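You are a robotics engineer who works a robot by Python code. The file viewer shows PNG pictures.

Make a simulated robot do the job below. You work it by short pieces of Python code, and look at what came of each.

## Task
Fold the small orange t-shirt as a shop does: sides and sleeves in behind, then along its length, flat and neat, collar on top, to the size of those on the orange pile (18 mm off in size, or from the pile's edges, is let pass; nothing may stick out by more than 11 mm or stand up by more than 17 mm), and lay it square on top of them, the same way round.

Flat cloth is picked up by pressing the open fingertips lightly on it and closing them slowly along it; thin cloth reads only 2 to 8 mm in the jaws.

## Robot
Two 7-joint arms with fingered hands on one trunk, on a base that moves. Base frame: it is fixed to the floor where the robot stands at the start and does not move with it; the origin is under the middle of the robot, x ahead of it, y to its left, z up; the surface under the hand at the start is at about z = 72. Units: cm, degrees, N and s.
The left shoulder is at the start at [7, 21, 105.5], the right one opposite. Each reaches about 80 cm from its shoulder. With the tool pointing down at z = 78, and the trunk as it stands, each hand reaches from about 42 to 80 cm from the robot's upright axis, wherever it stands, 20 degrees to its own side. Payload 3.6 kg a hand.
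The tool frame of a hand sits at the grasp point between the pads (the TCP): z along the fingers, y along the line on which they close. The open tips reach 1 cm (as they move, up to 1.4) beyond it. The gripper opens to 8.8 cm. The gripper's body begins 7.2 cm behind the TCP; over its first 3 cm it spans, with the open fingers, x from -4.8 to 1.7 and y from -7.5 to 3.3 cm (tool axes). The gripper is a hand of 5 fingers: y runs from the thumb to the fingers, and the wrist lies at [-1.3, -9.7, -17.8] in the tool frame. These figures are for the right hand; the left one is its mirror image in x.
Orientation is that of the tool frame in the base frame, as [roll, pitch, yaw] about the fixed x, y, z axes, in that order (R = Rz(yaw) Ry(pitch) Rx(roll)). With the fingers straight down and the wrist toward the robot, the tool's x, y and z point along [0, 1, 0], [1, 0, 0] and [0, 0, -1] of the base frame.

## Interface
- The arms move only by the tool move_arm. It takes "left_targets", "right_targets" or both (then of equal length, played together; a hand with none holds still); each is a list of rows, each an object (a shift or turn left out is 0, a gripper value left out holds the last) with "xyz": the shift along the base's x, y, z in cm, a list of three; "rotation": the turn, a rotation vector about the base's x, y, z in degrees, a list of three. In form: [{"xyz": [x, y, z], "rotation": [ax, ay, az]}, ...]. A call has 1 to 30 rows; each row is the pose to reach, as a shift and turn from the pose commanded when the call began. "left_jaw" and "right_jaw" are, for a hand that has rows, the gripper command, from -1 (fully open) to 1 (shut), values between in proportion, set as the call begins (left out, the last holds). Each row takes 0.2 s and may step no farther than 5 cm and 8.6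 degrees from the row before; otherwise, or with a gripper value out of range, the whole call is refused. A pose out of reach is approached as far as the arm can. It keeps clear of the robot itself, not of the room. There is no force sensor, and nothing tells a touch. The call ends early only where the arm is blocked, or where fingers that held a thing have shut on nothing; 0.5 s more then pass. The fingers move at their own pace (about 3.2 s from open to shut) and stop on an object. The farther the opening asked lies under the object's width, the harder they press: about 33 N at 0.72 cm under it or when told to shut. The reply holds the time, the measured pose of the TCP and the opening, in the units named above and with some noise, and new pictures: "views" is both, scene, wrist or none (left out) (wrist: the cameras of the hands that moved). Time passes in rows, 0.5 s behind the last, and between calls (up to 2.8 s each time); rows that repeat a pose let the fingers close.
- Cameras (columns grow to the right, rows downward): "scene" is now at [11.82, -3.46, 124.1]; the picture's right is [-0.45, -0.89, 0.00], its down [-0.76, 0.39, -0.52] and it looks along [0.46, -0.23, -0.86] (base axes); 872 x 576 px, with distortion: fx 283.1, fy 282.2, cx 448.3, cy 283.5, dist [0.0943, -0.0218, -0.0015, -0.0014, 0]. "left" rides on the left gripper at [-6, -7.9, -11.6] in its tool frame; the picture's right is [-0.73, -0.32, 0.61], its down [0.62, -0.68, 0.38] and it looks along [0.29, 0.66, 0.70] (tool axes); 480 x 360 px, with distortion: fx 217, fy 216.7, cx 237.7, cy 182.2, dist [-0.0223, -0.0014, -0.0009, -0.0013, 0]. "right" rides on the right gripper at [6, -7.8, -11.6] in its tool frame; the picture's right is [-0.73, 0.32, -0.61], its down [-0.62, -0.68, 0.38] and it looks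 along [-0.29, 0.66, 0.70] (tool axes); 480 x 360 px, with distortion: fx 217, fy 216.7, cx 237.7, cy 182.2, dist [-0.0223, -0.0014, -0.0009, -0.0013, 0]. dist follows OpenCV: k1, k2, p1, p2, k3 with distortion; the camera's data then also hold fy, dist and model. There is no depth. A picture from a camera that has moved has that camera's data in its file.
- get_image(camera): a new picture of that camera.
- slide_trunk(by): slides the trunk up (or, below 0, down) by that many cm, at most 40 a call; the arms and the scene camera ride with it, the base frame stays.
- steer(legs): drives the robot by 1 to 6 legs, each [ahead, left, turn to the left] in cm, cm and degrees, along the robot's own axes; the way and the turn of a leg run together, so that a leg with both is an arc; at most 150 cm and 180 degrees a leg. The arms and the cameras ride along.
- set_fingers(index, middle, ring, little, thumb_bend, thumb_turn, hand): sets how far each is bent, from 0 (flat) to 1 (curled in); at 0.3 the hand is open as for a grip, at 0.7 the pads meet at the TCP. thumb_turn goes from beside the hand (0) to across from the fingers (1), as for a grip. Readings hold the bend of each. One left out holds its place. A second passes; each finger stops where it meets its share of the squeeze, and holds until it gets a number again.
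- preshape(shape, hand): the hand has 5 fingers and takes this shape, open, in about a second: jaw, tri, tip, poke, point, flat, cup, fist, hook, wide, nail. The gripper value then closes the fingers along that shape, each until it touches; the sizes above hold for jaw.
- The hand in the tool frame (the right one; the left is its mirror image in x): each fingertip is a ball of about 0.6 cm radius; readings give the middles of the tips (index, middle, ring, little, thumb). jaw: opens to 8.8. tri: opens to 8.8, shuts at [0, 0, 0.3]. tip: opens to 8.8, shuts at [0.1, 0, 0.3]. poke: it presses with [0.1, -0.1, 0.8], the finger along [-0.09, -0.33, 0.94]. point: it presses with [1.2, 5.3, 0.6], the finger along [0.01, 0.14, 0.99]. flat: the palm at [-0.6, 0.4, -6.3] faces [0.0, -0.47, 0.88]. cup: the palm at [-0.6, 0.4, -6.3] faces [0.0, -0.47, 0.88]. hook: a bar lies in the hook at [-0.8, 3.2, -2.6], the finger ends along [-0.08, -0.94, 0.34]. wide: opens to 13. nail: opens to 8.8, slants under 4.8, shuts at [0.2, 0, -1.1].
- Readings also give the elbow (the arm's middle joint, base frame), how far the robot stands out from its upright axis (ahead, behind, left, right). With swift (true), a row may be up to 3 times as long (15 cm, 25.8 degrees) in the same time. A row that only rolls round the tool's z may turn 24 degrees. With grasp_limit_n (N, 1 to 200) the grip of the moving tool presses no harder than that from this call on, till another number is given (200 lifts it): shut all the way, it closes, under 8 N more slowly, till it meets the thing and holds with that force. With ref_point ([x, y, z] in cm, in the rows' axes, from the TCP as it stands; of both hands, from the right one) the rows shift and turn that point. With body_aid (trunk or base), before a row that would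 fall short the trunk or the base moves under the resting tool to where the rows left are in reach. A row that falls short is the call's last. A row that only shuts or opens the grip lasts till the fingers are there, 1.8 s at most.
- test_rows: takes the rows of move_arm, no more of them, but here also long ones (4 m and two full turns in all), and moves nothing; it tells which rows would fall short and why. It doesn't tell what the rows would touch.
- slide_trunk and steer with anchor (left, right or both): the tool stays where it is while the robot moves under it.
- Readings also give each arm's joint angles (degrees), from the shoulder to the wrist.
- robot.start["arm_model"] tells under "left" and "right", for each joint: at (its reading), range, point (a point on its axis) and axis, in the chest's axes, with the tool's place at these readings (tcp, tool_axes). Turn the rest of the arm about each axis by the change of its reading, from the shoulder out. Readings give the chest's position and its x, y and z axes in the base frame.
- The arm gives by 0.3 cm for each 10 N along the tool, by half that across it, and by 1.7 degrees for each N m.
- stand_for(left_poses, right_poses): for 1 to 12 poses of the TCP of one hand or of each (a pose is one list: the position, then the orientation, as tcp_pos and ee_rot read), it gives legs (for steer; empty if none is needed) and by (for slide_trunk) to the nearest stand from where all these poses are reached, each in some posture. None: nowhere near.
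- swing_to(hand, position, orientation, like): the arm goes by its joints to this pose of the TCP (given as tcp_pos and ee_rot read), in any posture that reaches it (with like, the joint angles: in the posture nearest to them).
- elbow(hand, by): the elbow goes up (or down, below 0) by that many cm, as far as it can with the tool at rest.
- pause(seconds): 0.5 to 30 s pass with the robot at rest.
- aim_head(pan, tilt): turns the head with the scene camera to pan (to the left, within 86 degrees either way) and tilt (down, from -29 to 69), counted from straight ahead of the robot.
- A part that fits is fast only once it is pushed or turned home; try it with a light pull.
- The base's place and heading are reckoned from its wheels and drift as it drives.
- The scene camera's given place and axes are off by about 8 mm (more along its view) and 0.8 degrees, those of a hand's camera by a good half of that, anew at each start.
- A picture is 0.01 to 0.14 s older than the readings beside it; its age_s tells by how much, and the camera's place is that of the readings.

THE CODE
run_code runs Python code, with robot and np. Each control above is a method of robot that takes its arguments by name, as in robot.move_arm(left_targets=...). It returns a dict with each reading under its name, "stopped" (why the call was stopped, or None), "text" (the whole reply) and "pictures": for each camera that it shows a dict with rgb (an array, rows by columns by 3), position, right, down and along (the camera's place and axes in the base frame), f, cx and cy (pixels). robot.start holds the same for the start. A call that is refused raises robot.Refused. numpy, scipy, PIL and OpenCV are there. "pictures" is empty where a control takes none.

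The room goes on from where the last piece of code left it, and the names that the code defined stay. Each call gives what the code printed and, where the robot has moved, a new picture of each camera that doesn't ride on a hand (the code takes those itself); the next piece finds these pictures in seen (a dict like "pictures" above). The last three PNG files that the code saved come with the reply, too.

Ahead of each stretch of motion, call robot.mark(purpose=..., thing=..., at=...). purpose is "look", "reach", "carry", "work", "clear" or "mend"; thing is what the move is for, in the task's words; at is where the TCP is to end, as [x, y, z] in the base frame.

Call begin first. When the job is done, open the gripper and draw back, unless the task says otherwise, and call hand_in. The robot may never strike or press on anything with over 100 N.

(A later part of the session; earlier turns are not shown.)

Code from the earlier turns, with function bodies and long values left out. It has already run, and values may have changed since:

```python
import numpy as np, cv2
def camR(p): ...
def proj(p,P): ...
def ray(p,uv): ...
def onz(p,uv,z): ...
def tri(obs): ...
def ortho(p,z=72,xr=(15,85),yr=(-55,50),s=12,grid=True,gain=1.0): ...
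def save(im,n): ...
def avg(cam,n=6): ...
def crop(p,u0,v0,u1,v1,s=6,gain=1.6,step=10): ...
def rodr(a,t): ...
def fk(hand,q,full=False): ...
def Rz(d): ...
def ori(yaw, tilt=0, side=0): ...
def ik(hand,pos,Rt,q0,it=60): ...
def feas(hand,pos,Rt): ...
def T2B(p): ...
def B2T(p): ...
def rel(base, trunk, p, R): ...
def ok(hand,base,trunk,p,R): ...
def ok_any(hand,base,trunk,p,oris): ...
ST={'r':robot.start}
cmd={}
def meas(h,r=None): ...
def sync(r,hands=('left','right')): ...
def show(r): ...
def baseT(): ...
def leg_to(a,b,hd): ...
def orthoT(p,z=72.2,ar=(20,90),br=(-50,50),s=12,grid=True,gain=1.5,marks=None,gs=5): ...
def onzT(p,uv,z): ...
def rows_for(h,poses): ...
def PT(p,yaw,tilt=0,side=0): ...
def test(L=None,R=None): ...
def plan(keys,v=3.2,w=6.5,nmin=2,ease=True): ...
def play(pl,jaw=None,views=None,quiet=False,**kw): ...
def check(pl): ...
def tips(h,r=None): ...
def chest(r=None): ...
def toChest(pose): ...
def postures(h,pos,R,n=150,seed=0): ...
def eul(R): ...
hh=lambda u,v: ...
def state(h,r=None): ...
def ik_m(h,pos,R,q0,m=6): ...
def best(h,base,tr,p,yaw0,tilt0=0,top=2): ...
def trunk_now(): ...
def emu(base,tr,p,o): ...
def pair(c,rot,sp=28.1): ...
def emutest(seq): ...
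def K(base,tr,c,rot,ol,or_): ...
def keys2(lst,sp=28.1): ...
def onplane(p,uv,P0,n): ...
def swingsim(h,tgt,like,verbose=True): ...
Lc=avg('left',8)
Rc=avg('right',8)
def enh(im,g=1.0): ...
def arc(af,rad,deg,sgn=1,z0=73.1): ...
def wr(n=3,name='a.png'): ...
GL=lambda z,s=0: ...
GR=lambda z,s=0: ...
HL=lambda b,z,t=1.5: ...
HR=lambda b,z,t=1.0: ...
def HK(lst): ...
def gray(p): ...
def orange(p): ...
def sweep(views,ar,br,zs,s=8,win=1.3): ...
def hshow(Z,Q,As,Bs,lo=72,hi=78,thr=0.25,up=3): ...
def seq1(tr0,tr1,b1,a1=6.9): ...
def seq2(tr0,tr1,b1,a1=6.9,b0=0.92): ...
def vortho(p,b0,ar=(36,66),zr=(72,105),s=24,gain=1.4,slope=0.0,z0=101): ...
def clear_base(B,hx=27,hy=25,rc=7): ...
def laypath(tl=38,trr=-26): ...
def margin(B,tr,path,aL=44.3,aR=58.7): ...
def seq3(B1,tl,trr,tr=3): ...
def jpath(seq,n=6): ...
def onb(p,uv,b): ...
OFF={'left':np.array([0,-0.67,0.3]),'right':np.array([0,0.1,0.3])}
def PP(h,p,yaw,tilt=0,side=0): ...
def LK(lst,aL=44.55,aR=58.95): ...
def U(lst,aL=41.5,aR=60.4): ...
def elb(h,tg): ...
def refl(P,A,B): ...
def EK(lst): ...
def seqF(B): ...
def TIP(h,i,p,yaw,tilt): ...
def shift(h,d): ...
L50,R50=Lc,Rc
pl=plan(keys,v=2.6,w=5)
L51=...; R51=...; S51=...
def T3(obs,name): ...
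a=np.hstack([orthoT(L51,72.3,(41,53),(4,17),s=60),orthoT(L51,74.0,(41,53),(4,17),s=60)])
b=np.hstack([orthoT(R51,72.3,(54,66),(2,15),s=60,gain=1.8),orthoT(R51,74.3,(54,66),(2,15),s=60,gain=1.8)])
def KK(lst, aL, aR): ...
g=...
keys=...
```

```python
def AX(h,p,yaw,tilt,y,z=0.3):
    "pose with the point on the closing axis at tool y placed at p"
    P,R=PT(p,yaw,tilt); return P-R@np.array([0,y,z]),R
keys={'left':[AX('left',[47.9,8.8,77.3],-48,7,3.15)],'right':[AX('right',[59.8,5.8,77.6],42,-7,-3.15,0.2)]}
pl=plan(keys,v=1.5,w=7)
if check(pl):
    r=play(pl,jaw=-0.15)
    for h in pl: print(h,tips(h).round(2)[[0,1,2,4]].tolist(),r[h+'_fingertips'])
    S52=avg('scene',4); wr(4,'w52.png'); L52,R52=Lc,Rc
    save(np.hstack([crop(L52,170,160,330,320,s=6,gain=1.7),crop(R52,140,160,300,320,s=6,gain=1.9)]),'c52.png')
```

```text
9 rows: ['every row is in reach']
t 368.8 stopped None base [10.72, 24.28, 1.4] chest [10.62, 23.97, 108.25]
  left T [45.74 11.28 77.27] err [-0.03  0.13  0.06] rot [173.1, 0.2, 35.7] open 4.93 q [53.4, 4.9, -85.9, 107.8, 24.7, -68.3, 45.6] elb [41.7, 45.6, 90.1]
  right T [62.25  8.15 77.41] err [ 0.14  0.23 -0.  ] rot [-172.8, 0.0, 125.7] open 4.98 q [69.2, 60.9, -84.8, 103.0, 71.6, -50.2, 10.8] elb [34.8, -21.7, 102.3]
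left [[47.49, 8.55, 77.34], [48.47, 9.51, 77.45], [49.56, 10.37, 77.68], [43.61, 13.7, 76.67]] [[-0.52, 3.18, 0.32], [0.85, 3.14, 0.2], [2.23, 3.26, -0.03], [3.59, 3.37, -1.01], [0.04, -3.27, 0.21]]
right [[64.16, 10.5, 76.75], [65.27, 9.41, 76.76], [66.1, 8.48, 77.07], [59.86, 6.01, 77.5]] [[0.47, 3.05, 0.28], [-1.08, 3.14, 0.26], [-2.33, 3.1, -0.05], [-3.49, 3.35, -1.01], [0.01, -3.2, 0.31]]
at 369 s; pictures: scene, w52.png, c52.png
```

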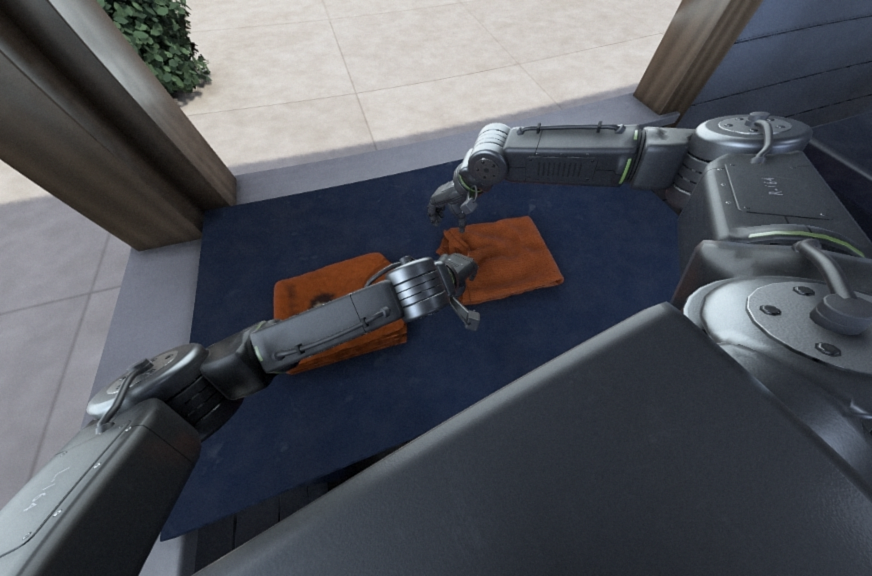

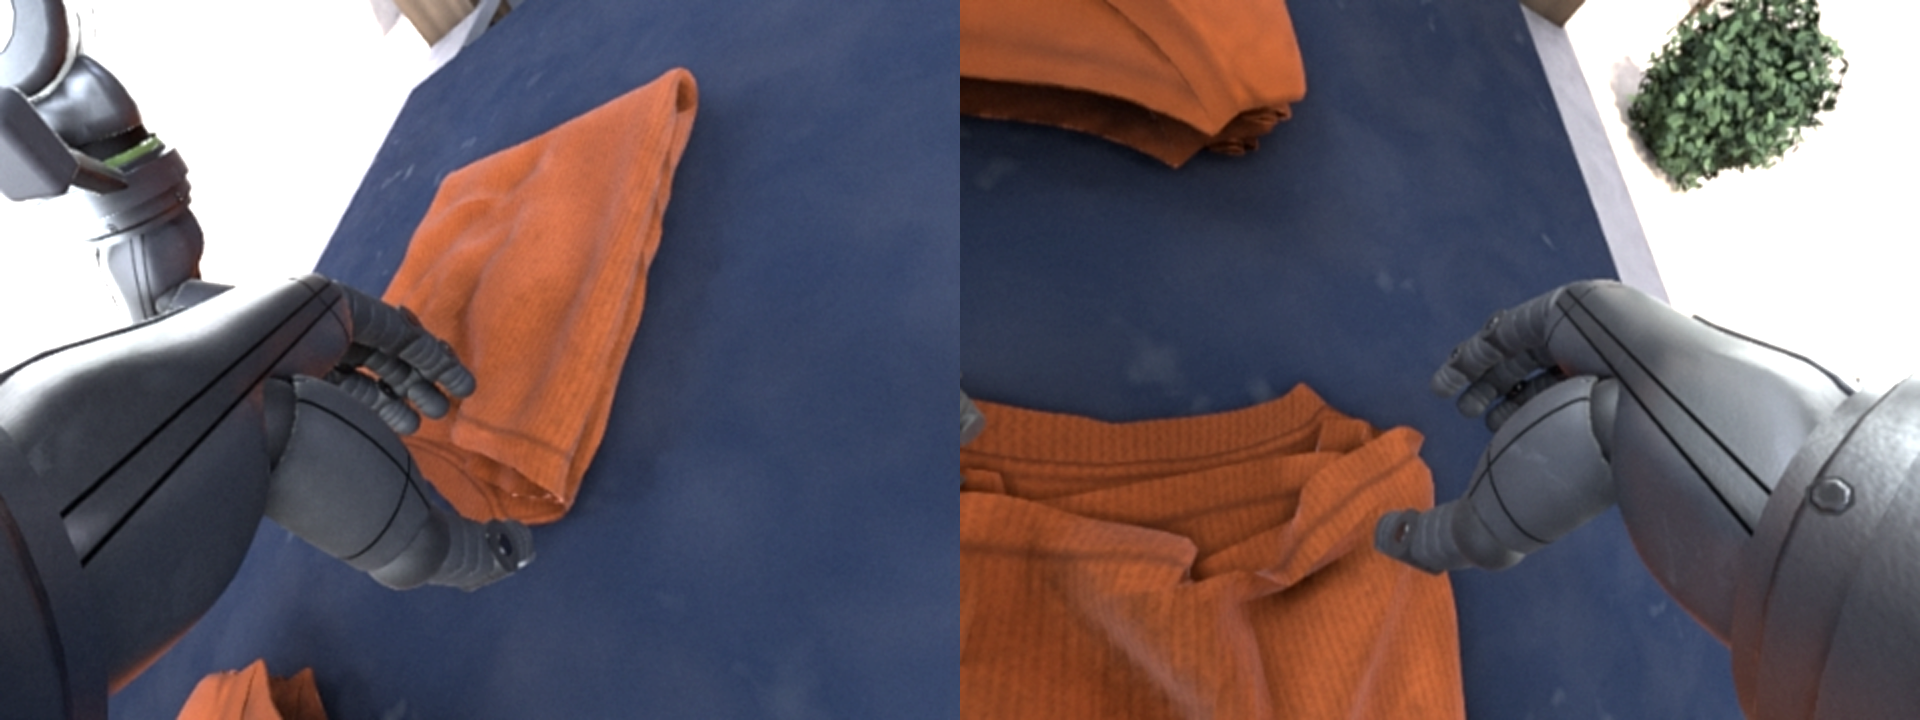

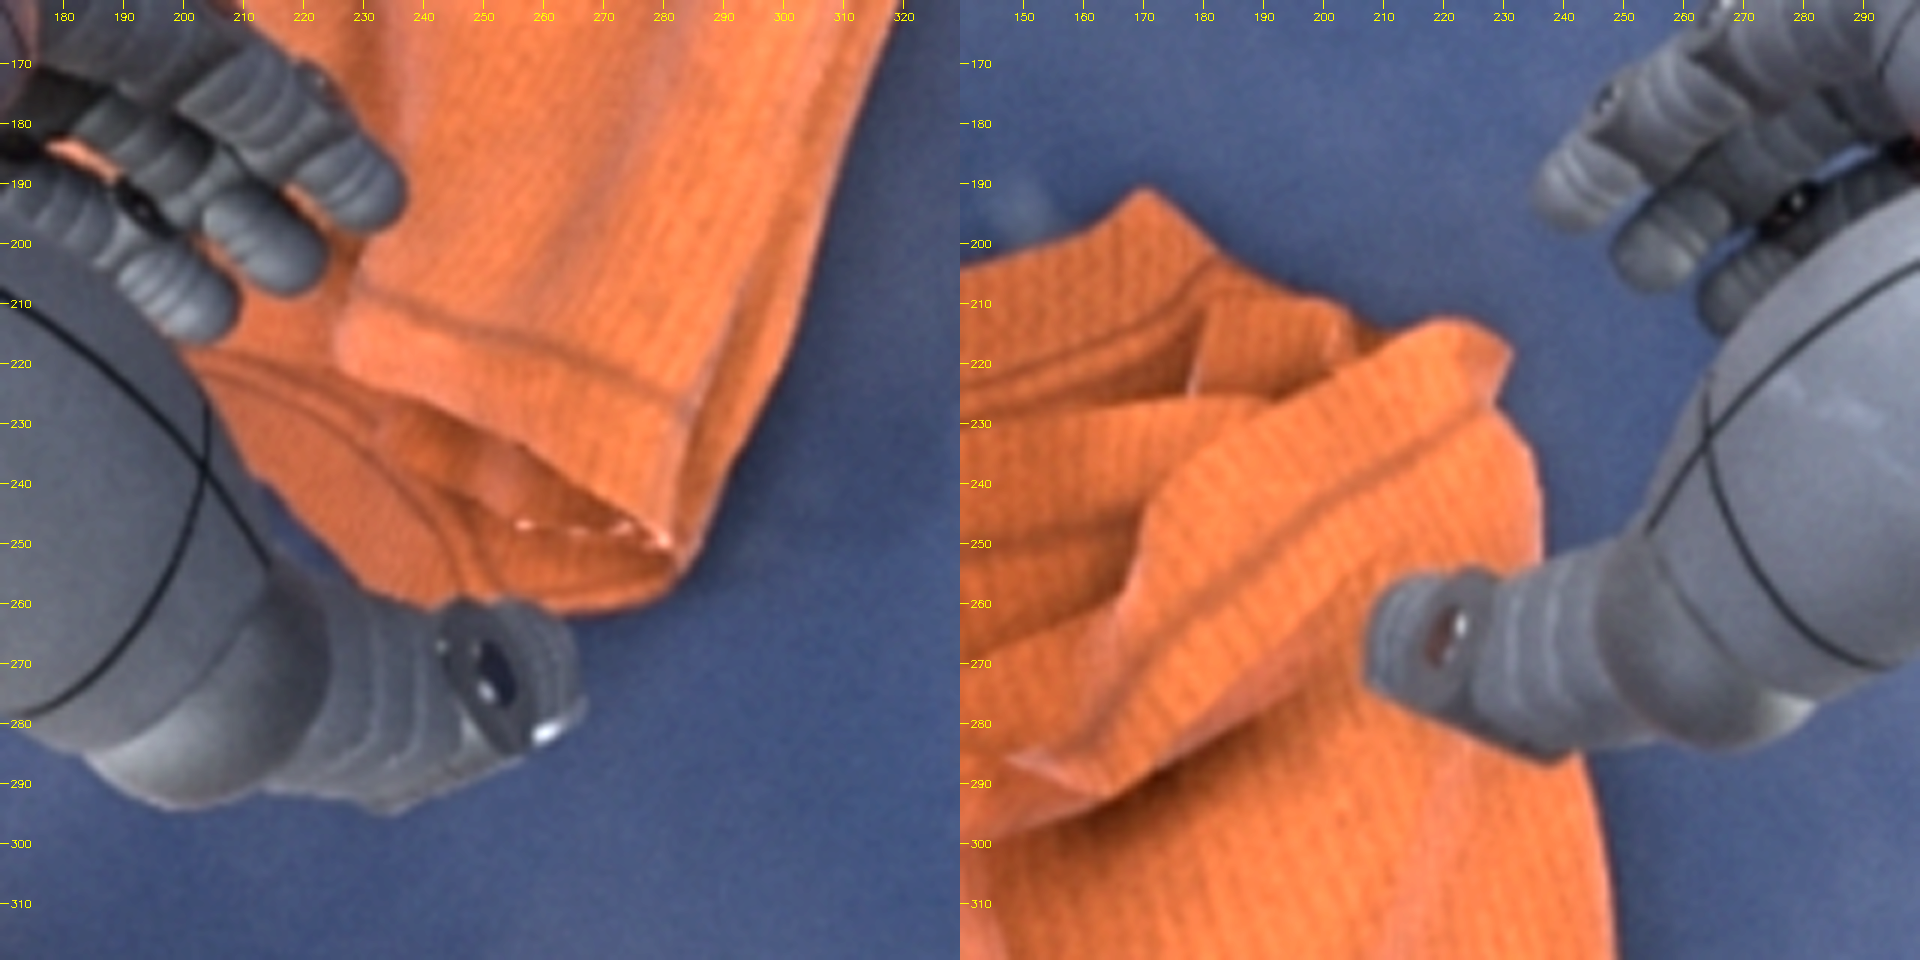

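```python
robot.mark(purpose='work',thing='hem of the small orange t-shirt',at=list(T2B([44.4,11.3,73.4])))
keys={'left':[AX('left',[48.0,8.6,74.6],-48,7,3.15),AX('left',[47.9,8.6,73.42],-48,7,3.15)],'right':[AX('right',[59.6,5.4,74.6],42,-7,-3.15),AX('right',[59.7,5.4,73.42],42,-7,-3.15)]}
r=play(plan(keys,v=1.2),quiet=True)
for h in keys: print(h,tips(h).round(2)[[0,1,2,4]].tolist(),state(h))
keys={'left':[AX('left',[46.5,8.85,73.42],-48,7,3.15)],'right':[AX('right',[61.1,5.7,73.42],42,-7,-3.15)]}
r=play(plan(keys,v=0.5),quiet=True)
for h in keys: print(h,tips(h).round(2)[[0,1,2,4]].tolist(),state(h))
S53=avg('scene',4); wr(4,'w53.png'); L53,R53=Lc,Rc
save(np.hstack([crop(L53,170,130,330,290,s=6,gain=1.7),crop(R53,130,140,290,300,s=6,gain=1.9)]),'c53.png')
save(crop(S53,410,190,580,330,s=6,gain=1.7),'c53s.png')
```

```text
left [[47.49, 8.36, 73.5], [48.47, 9.32, 73.61], [49.56, 10.18, 73.85], [43.61, 13.51, 72.82]] dz 0.10 tipz [73.5  73.61 73.85 72.82] bend [0.47, 0.47, 0.47, 0.47, 0.49, 1.0] rot [173.0, 0.1, 35.7]
right [[64.0, 10.05, 72.59], [65.17, 9.02, 72.71], [66.01, 8.1, 73.03], [59.75, 5.67, 73.58]] dz 0.04 tipz [72.59 72.71 73.03 73.58] bend [0.48, 0.47, 0.47, 0.47, 0.47, 1.0] rot [-172.7, 0.0, 125.8]
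left [[46.07, 8.67, 73.48], [46.99, 9.73, 73.49], [48.19, 10.46, 73.83], [42.24, 13.79, 72.8]] dz 0.08 tipz [73.48 73.49 73.83 72.8 ] bend [0.47, 0.48, 0.47, 0.47, 0.48, 1.0] rot [173.0, 0.1, 35.7]
right [[65.34, 10.5, 72.65], [66.46, 9.34, 72.72], [67.3, 8.41, 73.03], [61.03, 5.98, 73.57]] dz 0.04 tipz [72.65 72.72 73.03 73.57] bend [0.47, 0.47, 0.47, 0.47, 0.47, 0.99] rot [-172.8, -0.1, 125.8]
at 372 s; pictures: scene, w53.png, c53.png, c53s.png
```

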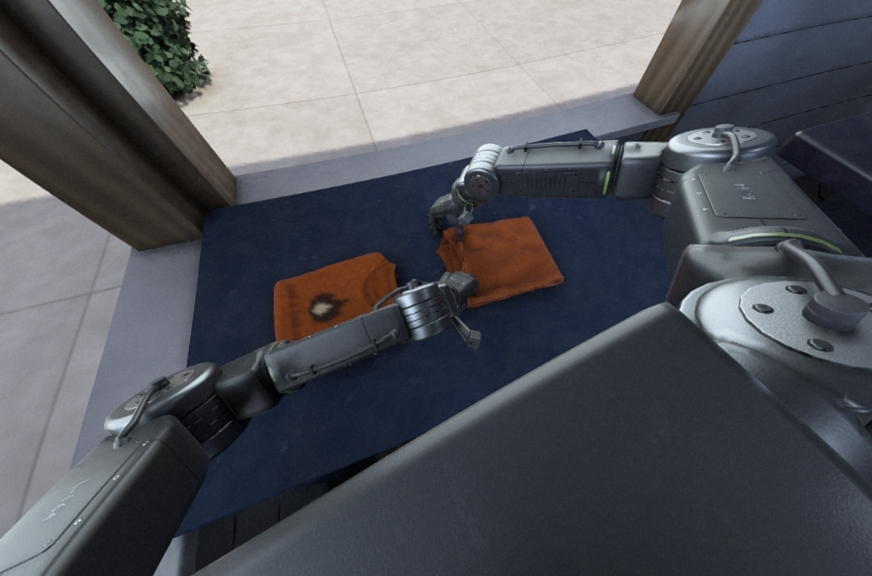

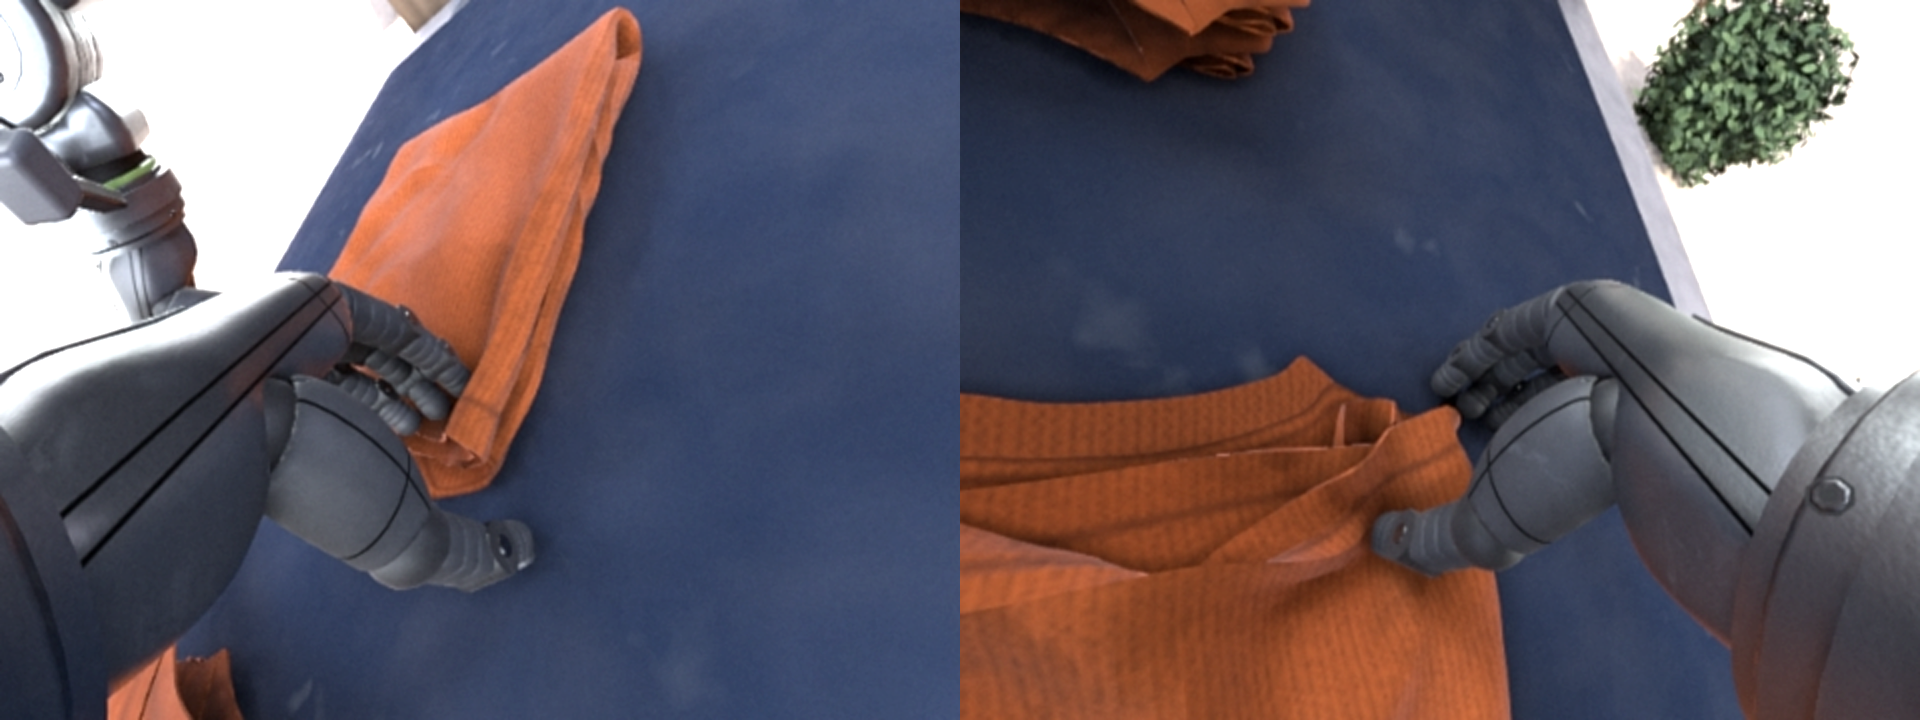

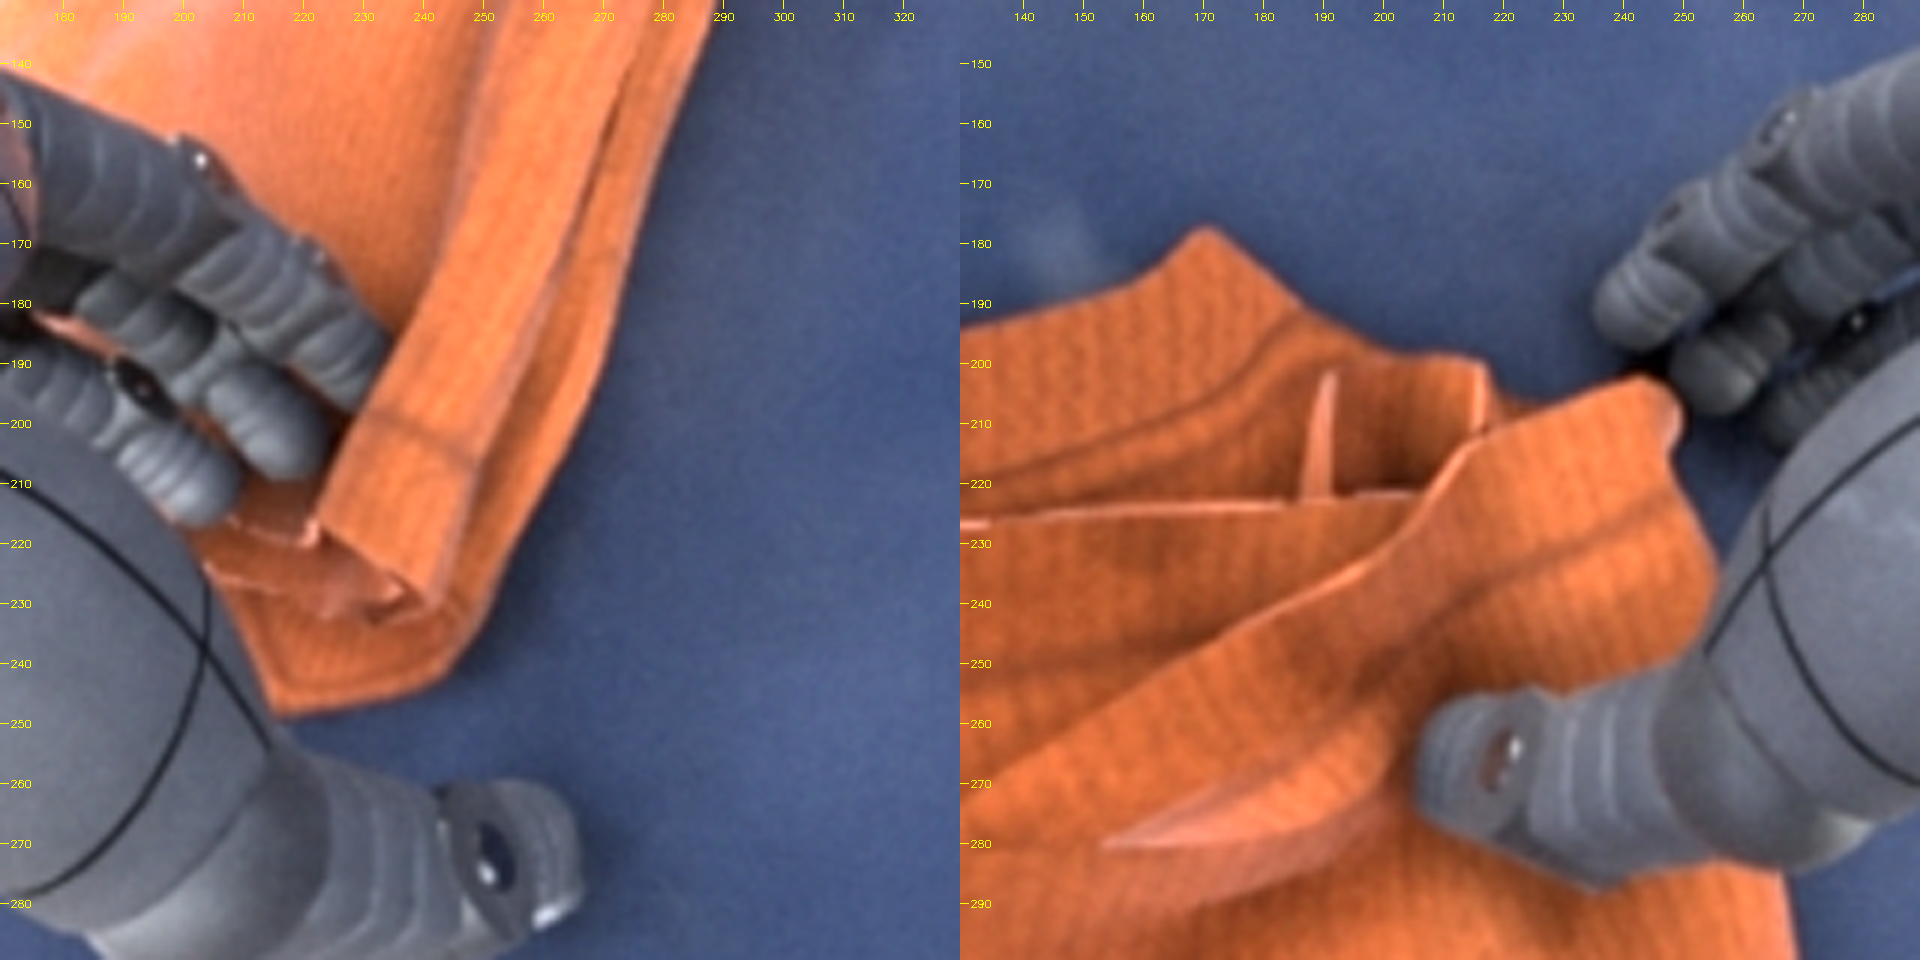

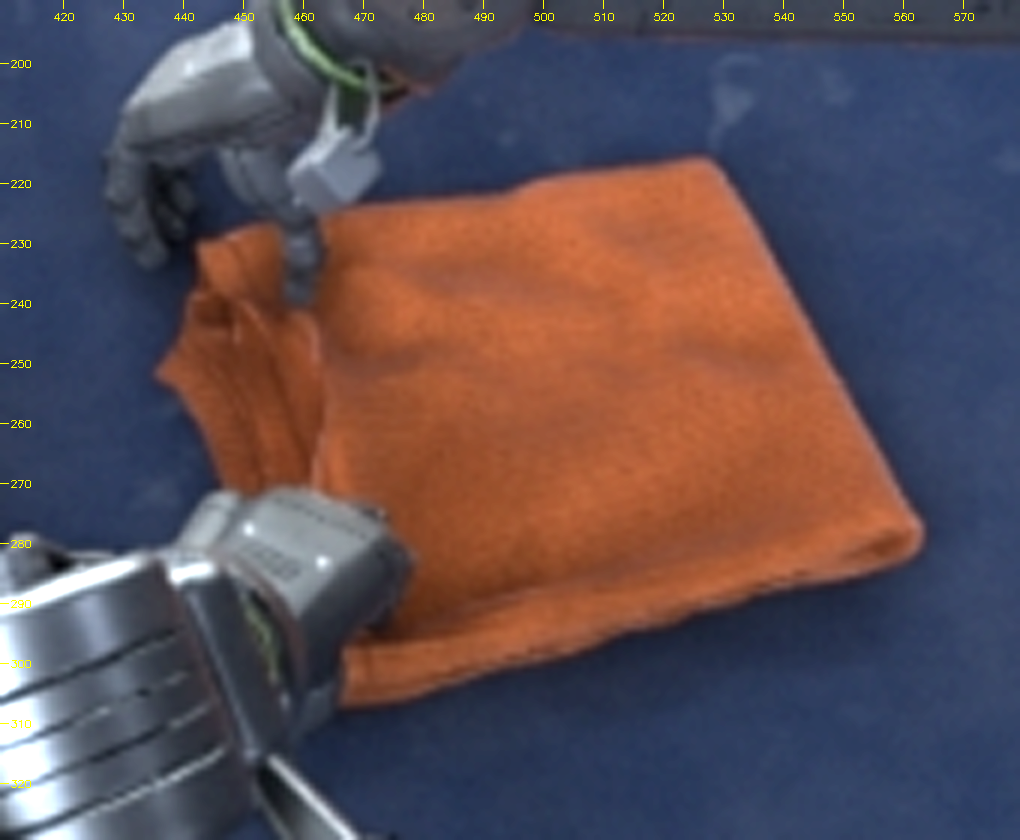

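```python
for k,uv in {'sh corner':(246,238),'sh edge':(216,248),'side':(266,205),'side2':(272,190),'hem loop end':(242,229),'hem loop top':(223,217)}.items():
    print(k,[onzT(L53,uv,z)[0][:2].round(1).tolist() for z in (72.3,73.0,74,75)])
for k,uv in {'tip':(170,177),'sh edge':(200,198),'sh edge2':(225,206),'hem corner':(245,203),'side':(256,235),'side2':(266,290)}.items():
    print(k,[onzT(R53,uv,z)[0][:2].round(1).tolist() for z in (72.3,73.0,74,75)])
save(np.hstack([orthoT(L53,72.8,(39,53),(2,17),s=55,marks=tips('left')[[0,1,2,4]]),orthoT(R53,73.0,(55,69),(0,15),s=55,gain=1.8,marks=tips('right')[[0,1,2,4]])]),'o53.png')
```

```text
sh corner [[44.6, 12.1], [43.9, 12.2], [43.0, 12.4], [42.1, 12.6]]
sh edge [[47.3, 13.3], [46.5, 13.4], [45.4, 13.5], [44.2, 13.5]]
side [[43.6, 9.5], [43.0, 9.8], [42.2, 10.2], [41.4, 10.6]]
side2 [[43.4, 8.3], [42.9, 8.7], [42.0, 9.2], [41.2, 9.7]]
hem loop end [[45.2, 11.5], [44.5, 11.7], [43.6, 11.9], [42.6, 12.1]]
hem loop top [[47.8, 10.8], [46.9, 11.0], [45.7, 11.3], [44.6, 11.6]]
tip [[60.2, 12.2], [59.9, 12.0], [59.6, 11.7], [59.2, 11.4]]
sh edge [[62.0, 10.4], [61.6, 10.3], [61.1, 10.2], [60.6, 10.0]]
sh edge2 [[63.9, 9.5], [63.4, 9.4], [62.7, 9.3], [62.1, 9.2]]
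hem corner [[65.8, 9.4], [65.2, 9.3], [64.4, 9.2], [63.6, 9.1]]
side [[66.0, 6.7], [65.4, 6.8], [64.6, 6.9], [63.8, 7.0]]
side2 [[65.4, 2.6], [64.9, 2.9], [64.1, 3.3], [63.3, 3.8]]
at 372 s; pictures: o53.png
```

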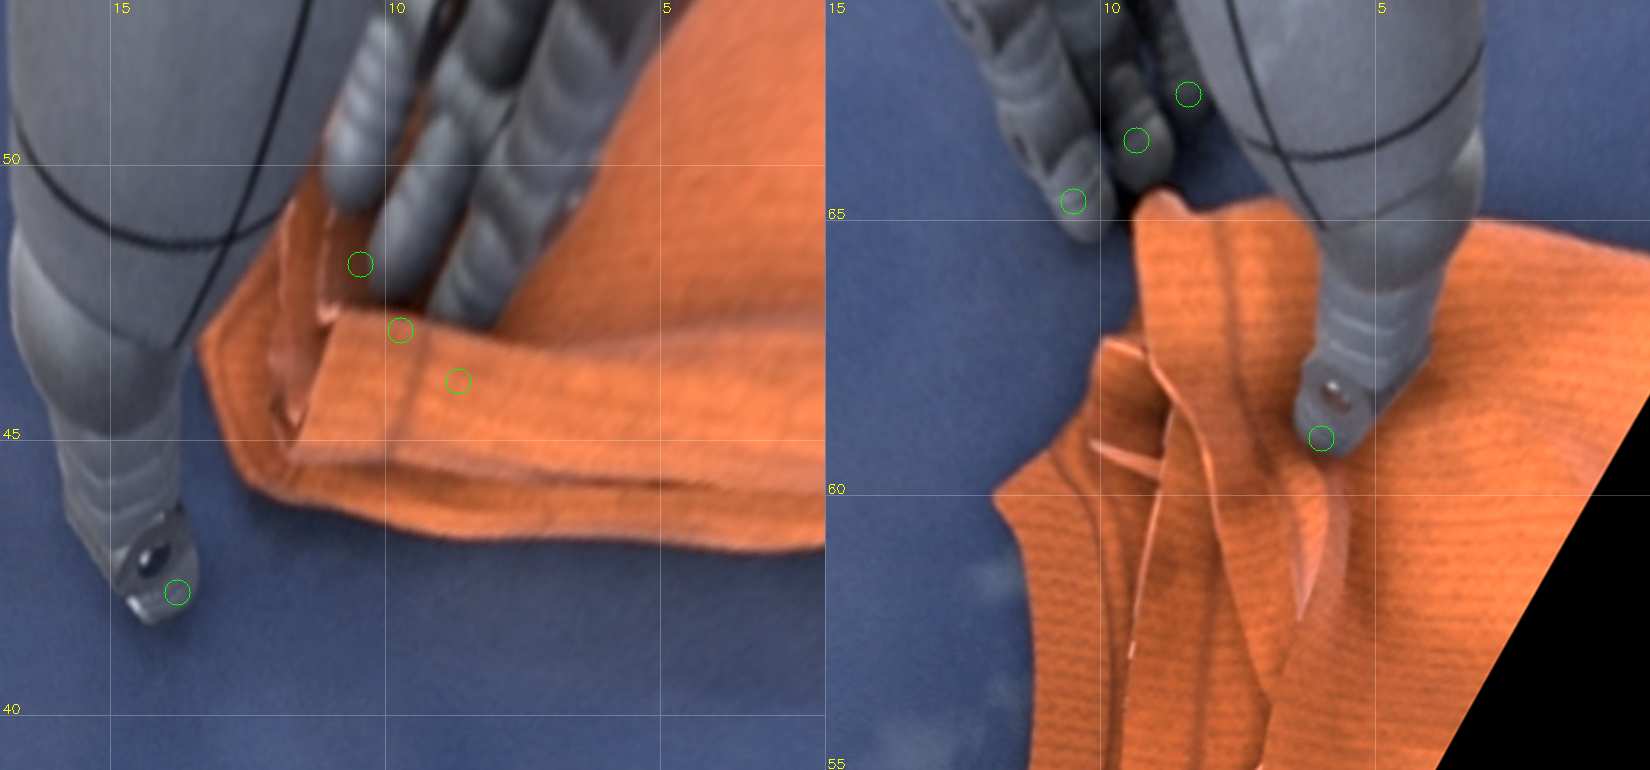

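```python
robot.mark(purpose='reach',thing='shoulder corners of the small orange t-shirt',at=list(T2B([45.8,9.5,73.2])))
IL=[46.55,8.9,73.36]; IR=[61.1,5.75,73.36]; YL,YR=-36,34
def scoop(D):
    t=np.degrees(np.arcsin(0.88/D))
    return AX('left',IL,YL,t,D/2,0.28),AX('right',IR,YR,-t,-D/2,0.28)
l,rr=scoop(6.35)
r=play(plan({'left':[l],'right':[rr]},v=1,w=5),quiet=True)
for h in ('left','right'): print(h,tips(h).round(2)[[0,1,2,4]].tolist(),state(h))
Ds=[5.4,4.7,4.1,3.55,3.05,2.6,2.25,2.1,2.1,2.1]
pl={'left':[scoop(D)[0] for D in Ds],'right':[scoop(D)[1] for D in Ds]}
r=play(pl,jaw=1,grasp_limit_n=10)
for h in ('left','right'): print(h,tips(h).round(2)[[0,1,2,4]].tolist(),state(h))
S54=avg('scene',3); wr(4,'w54.png'); L54,R54=Lc,Rc
save(np.hstack([crop(L54,170,150,330,310,s=6,gain=1.7),crop(R54,130,140,290,300,s=6,gain=1.9)]),'c54.png')
```

```text
left [[46.23, 8.81, 73.61], [47.17, 9.81, 73.52], [47.87, 10.86, 73.92], [41.41, 12.86, 72.76]] dz 0.25 tipz [73.61 73.52 73.92 72.76] bend [0.47, 0.46, 0.47, 0.47, 0.46, 1.0] rot [172.3, -0.2, 47.6]
right [[66.09, 10.0, 72.64], [66.97, 8.69, 72.7], [67.68, 7.66, 73.02], [61.26, 6.0, 73.62]] dz 0.19 tipz [72.64 72.7  73.02 73.62] bend [0.47, 0.47, 0.47, 0.47, 0.47, 1.0] rot [-172.1, 0.1, 117.9]
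t 376.9 stopped None base [10.72, 24.27, 1.4] chest [10.51, 24.05, 108.3]
  left T [45.59  9.65 73.6 ] err [-0.08  0.13  0.43] rot [155.0, 0.0, 47.5] open 0.0 q [40.2, 5.4, -92.2, 105.5, -13.7, -62.5, 65.5] elb [36.6, 45.8, 84.7]
  right T [62.09  6.6  73.27] err [0.13 0.24 0.1 ] rot [-155.3, 0.1, 117.5] open 0.0 q [70.2, 51.1, -88.3, 89.7, 74.0, -64.4, 14.9] elb [38.6, -18.3, 101.1]
left [[45.67, 8.93, 73.35], [46.63, 10.04, 73.45], [46.87, 11.61, 73.55], [44.85, 10.26, 72.81]] dz 0.43 tipz [73.35 73.45 73.55 72.81] bend [0.68, 0.7, 0.72, 0.72, 0.66, 1.0] rot [155.0, 0.0, 47.5]
right [[61.86, 7.13, 72.73], [62.51, 5.88, 72.84], [63.22, 4.58, 73.34], [60.81, 5.81, 73.54]] dz 0.10 tipz [72.73 72.84 73.34 73.54] bend [0.69, 0.71, 0.72, 0.72, 0.7, 1.0] rot [-155.3, 0.1, 117.5]
at 377 s; pictures: scene, w54.png, c54.png
```

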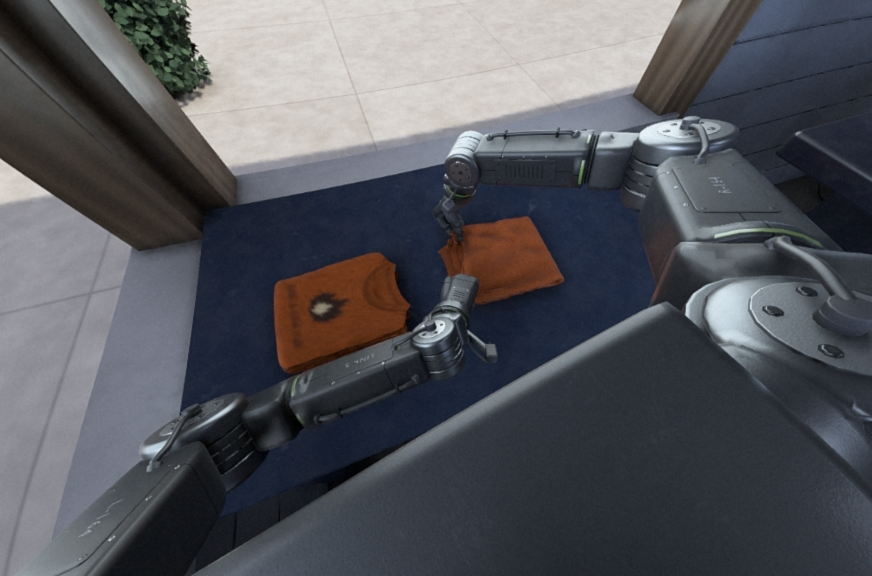

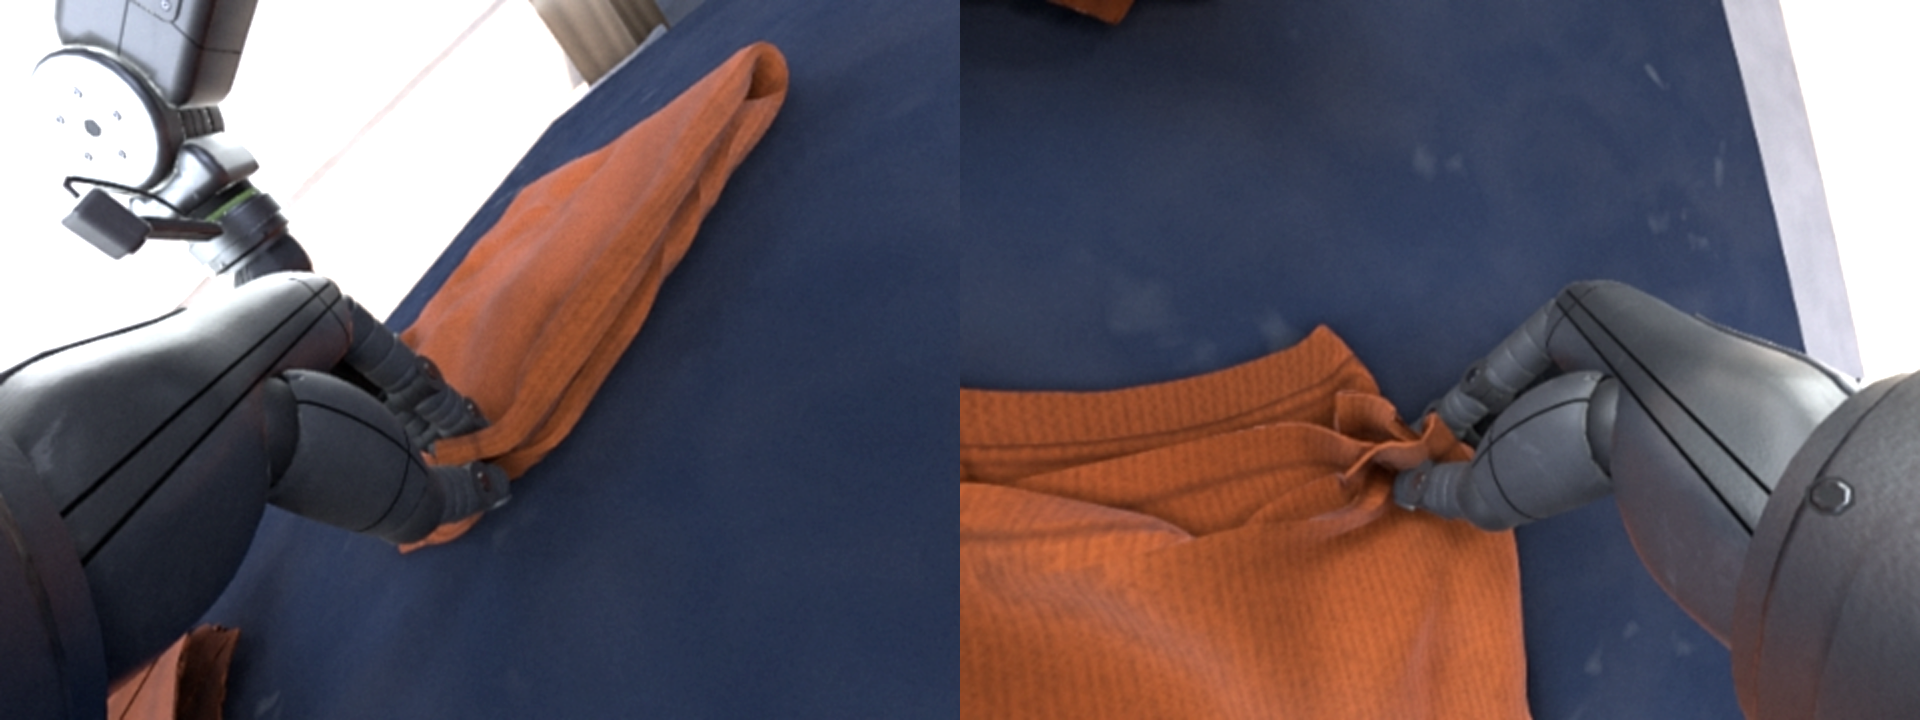

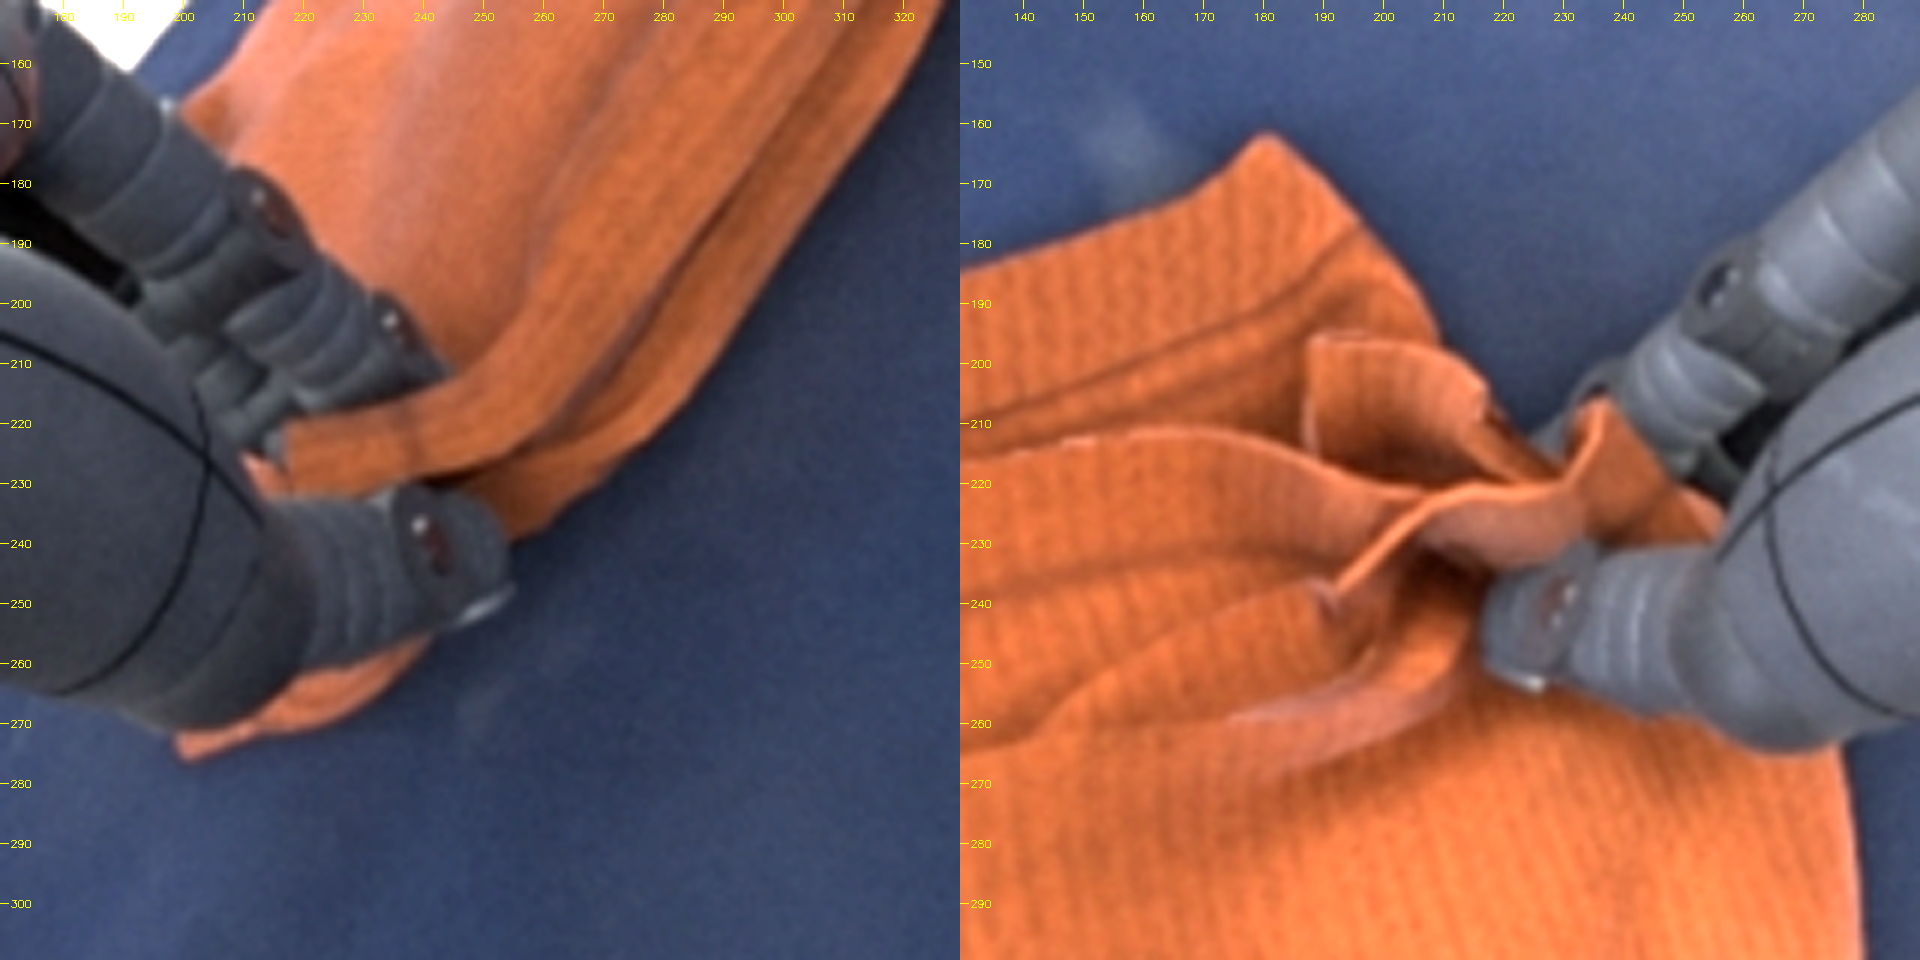

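```python
robot.mark(purpose='carry',thing='small orange t-shirt',at=list(T2B([44.1,26.7,77.6])))
for h in ('left','right'):
    t=np.array(ST['r'][h+'_fingertips']); print(h,t[[0,1,4]].tolist())
def cur(h,d,yaw,tilt):
    p,R=cmd[h]; P=B2T(p+R@OFF[h])+np.array(d); return PP(h,P,yaw,tilt)
keys={'left':[cur('left',[0,0,3.3],-46,22)],'right':[cur('right',[0,0,3.3],44,-22)]}
r=play(plan(keys,v=1.0,w=4))
for h in ('left','right'): print(h,tips(h).round(2)[[0,1,2,4]].tolist(),state(h))
S55=avg('scene',3); wr(4,'w55.png'); L55,R55=Lc,Rc
save(np.hstack([crop(L55,160,170,320,330,s=6,gain=1.7),crop(R55,130,140,290,300,s=6,gain=1.9)]),'c55.png')
save(crop(S55,410,190,580,330,s=6,gain=1.7),'c55s.png')
```

```text
left [[-0.53, 0.34, 0.43], [0.93, 0.49, 0.39], [0.06, -1.2, 0.31]]
right [[0.57, 0.32, 0.45], [-0.83, 0.13, 0.41], [0.05, -1.48, 0.38]]
t 378.9 stopped None base [10.72, 24.28, 1.4] chest [10.63, 23.98, 108.3]
  left T [45.73  9.72 76.47] err [ 0.03  0.16 -0.02] rot [158.1, 0.1, 37.7] open 0.0 q [48.2, 7.6, -91.0, 109.5, 2.1, -58.1, 57.0] elb [39.7, 47.0, 87.8]
  right T [62.06  6.59 76.47] err [ 0.12  0.22 -0.01] rot [-157.8, 0.0, 127.7] open 0.0 q [72.3, 54.0, -86.1, 93.6, 77.6, -65.3, 4.2] elb [37.8, -19.4, 102.3]
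left [[45.75, 8.99, 76.22], [46.82, 9.93, 76.29], [47.33, 11.43, 76.43], [45.01, 10.32, 75.79]] dz -0.02 tipz [76.22 76.29 76.43 75.79] bend [0.68, 0.7, 0.72, 0.72, 0.67, 1.0] rot [158.1, 0.1, 37.7]
right [[61.74, 6.97, 76.1], [62.74, 5.73, 76.0], [63.55, 4.76, 76.59], [61.2, 5.49, 76.62]] dz -0.01 tipz [76.1  76.   76.59 76.62] bend [0.69, 0.71, 0.72, 0.72, 0.7, 1.0] rot [-157.8, 0.0, 127.7]
at 379 s; pictures: scene, w55.png, c55.png, c55s.png
```

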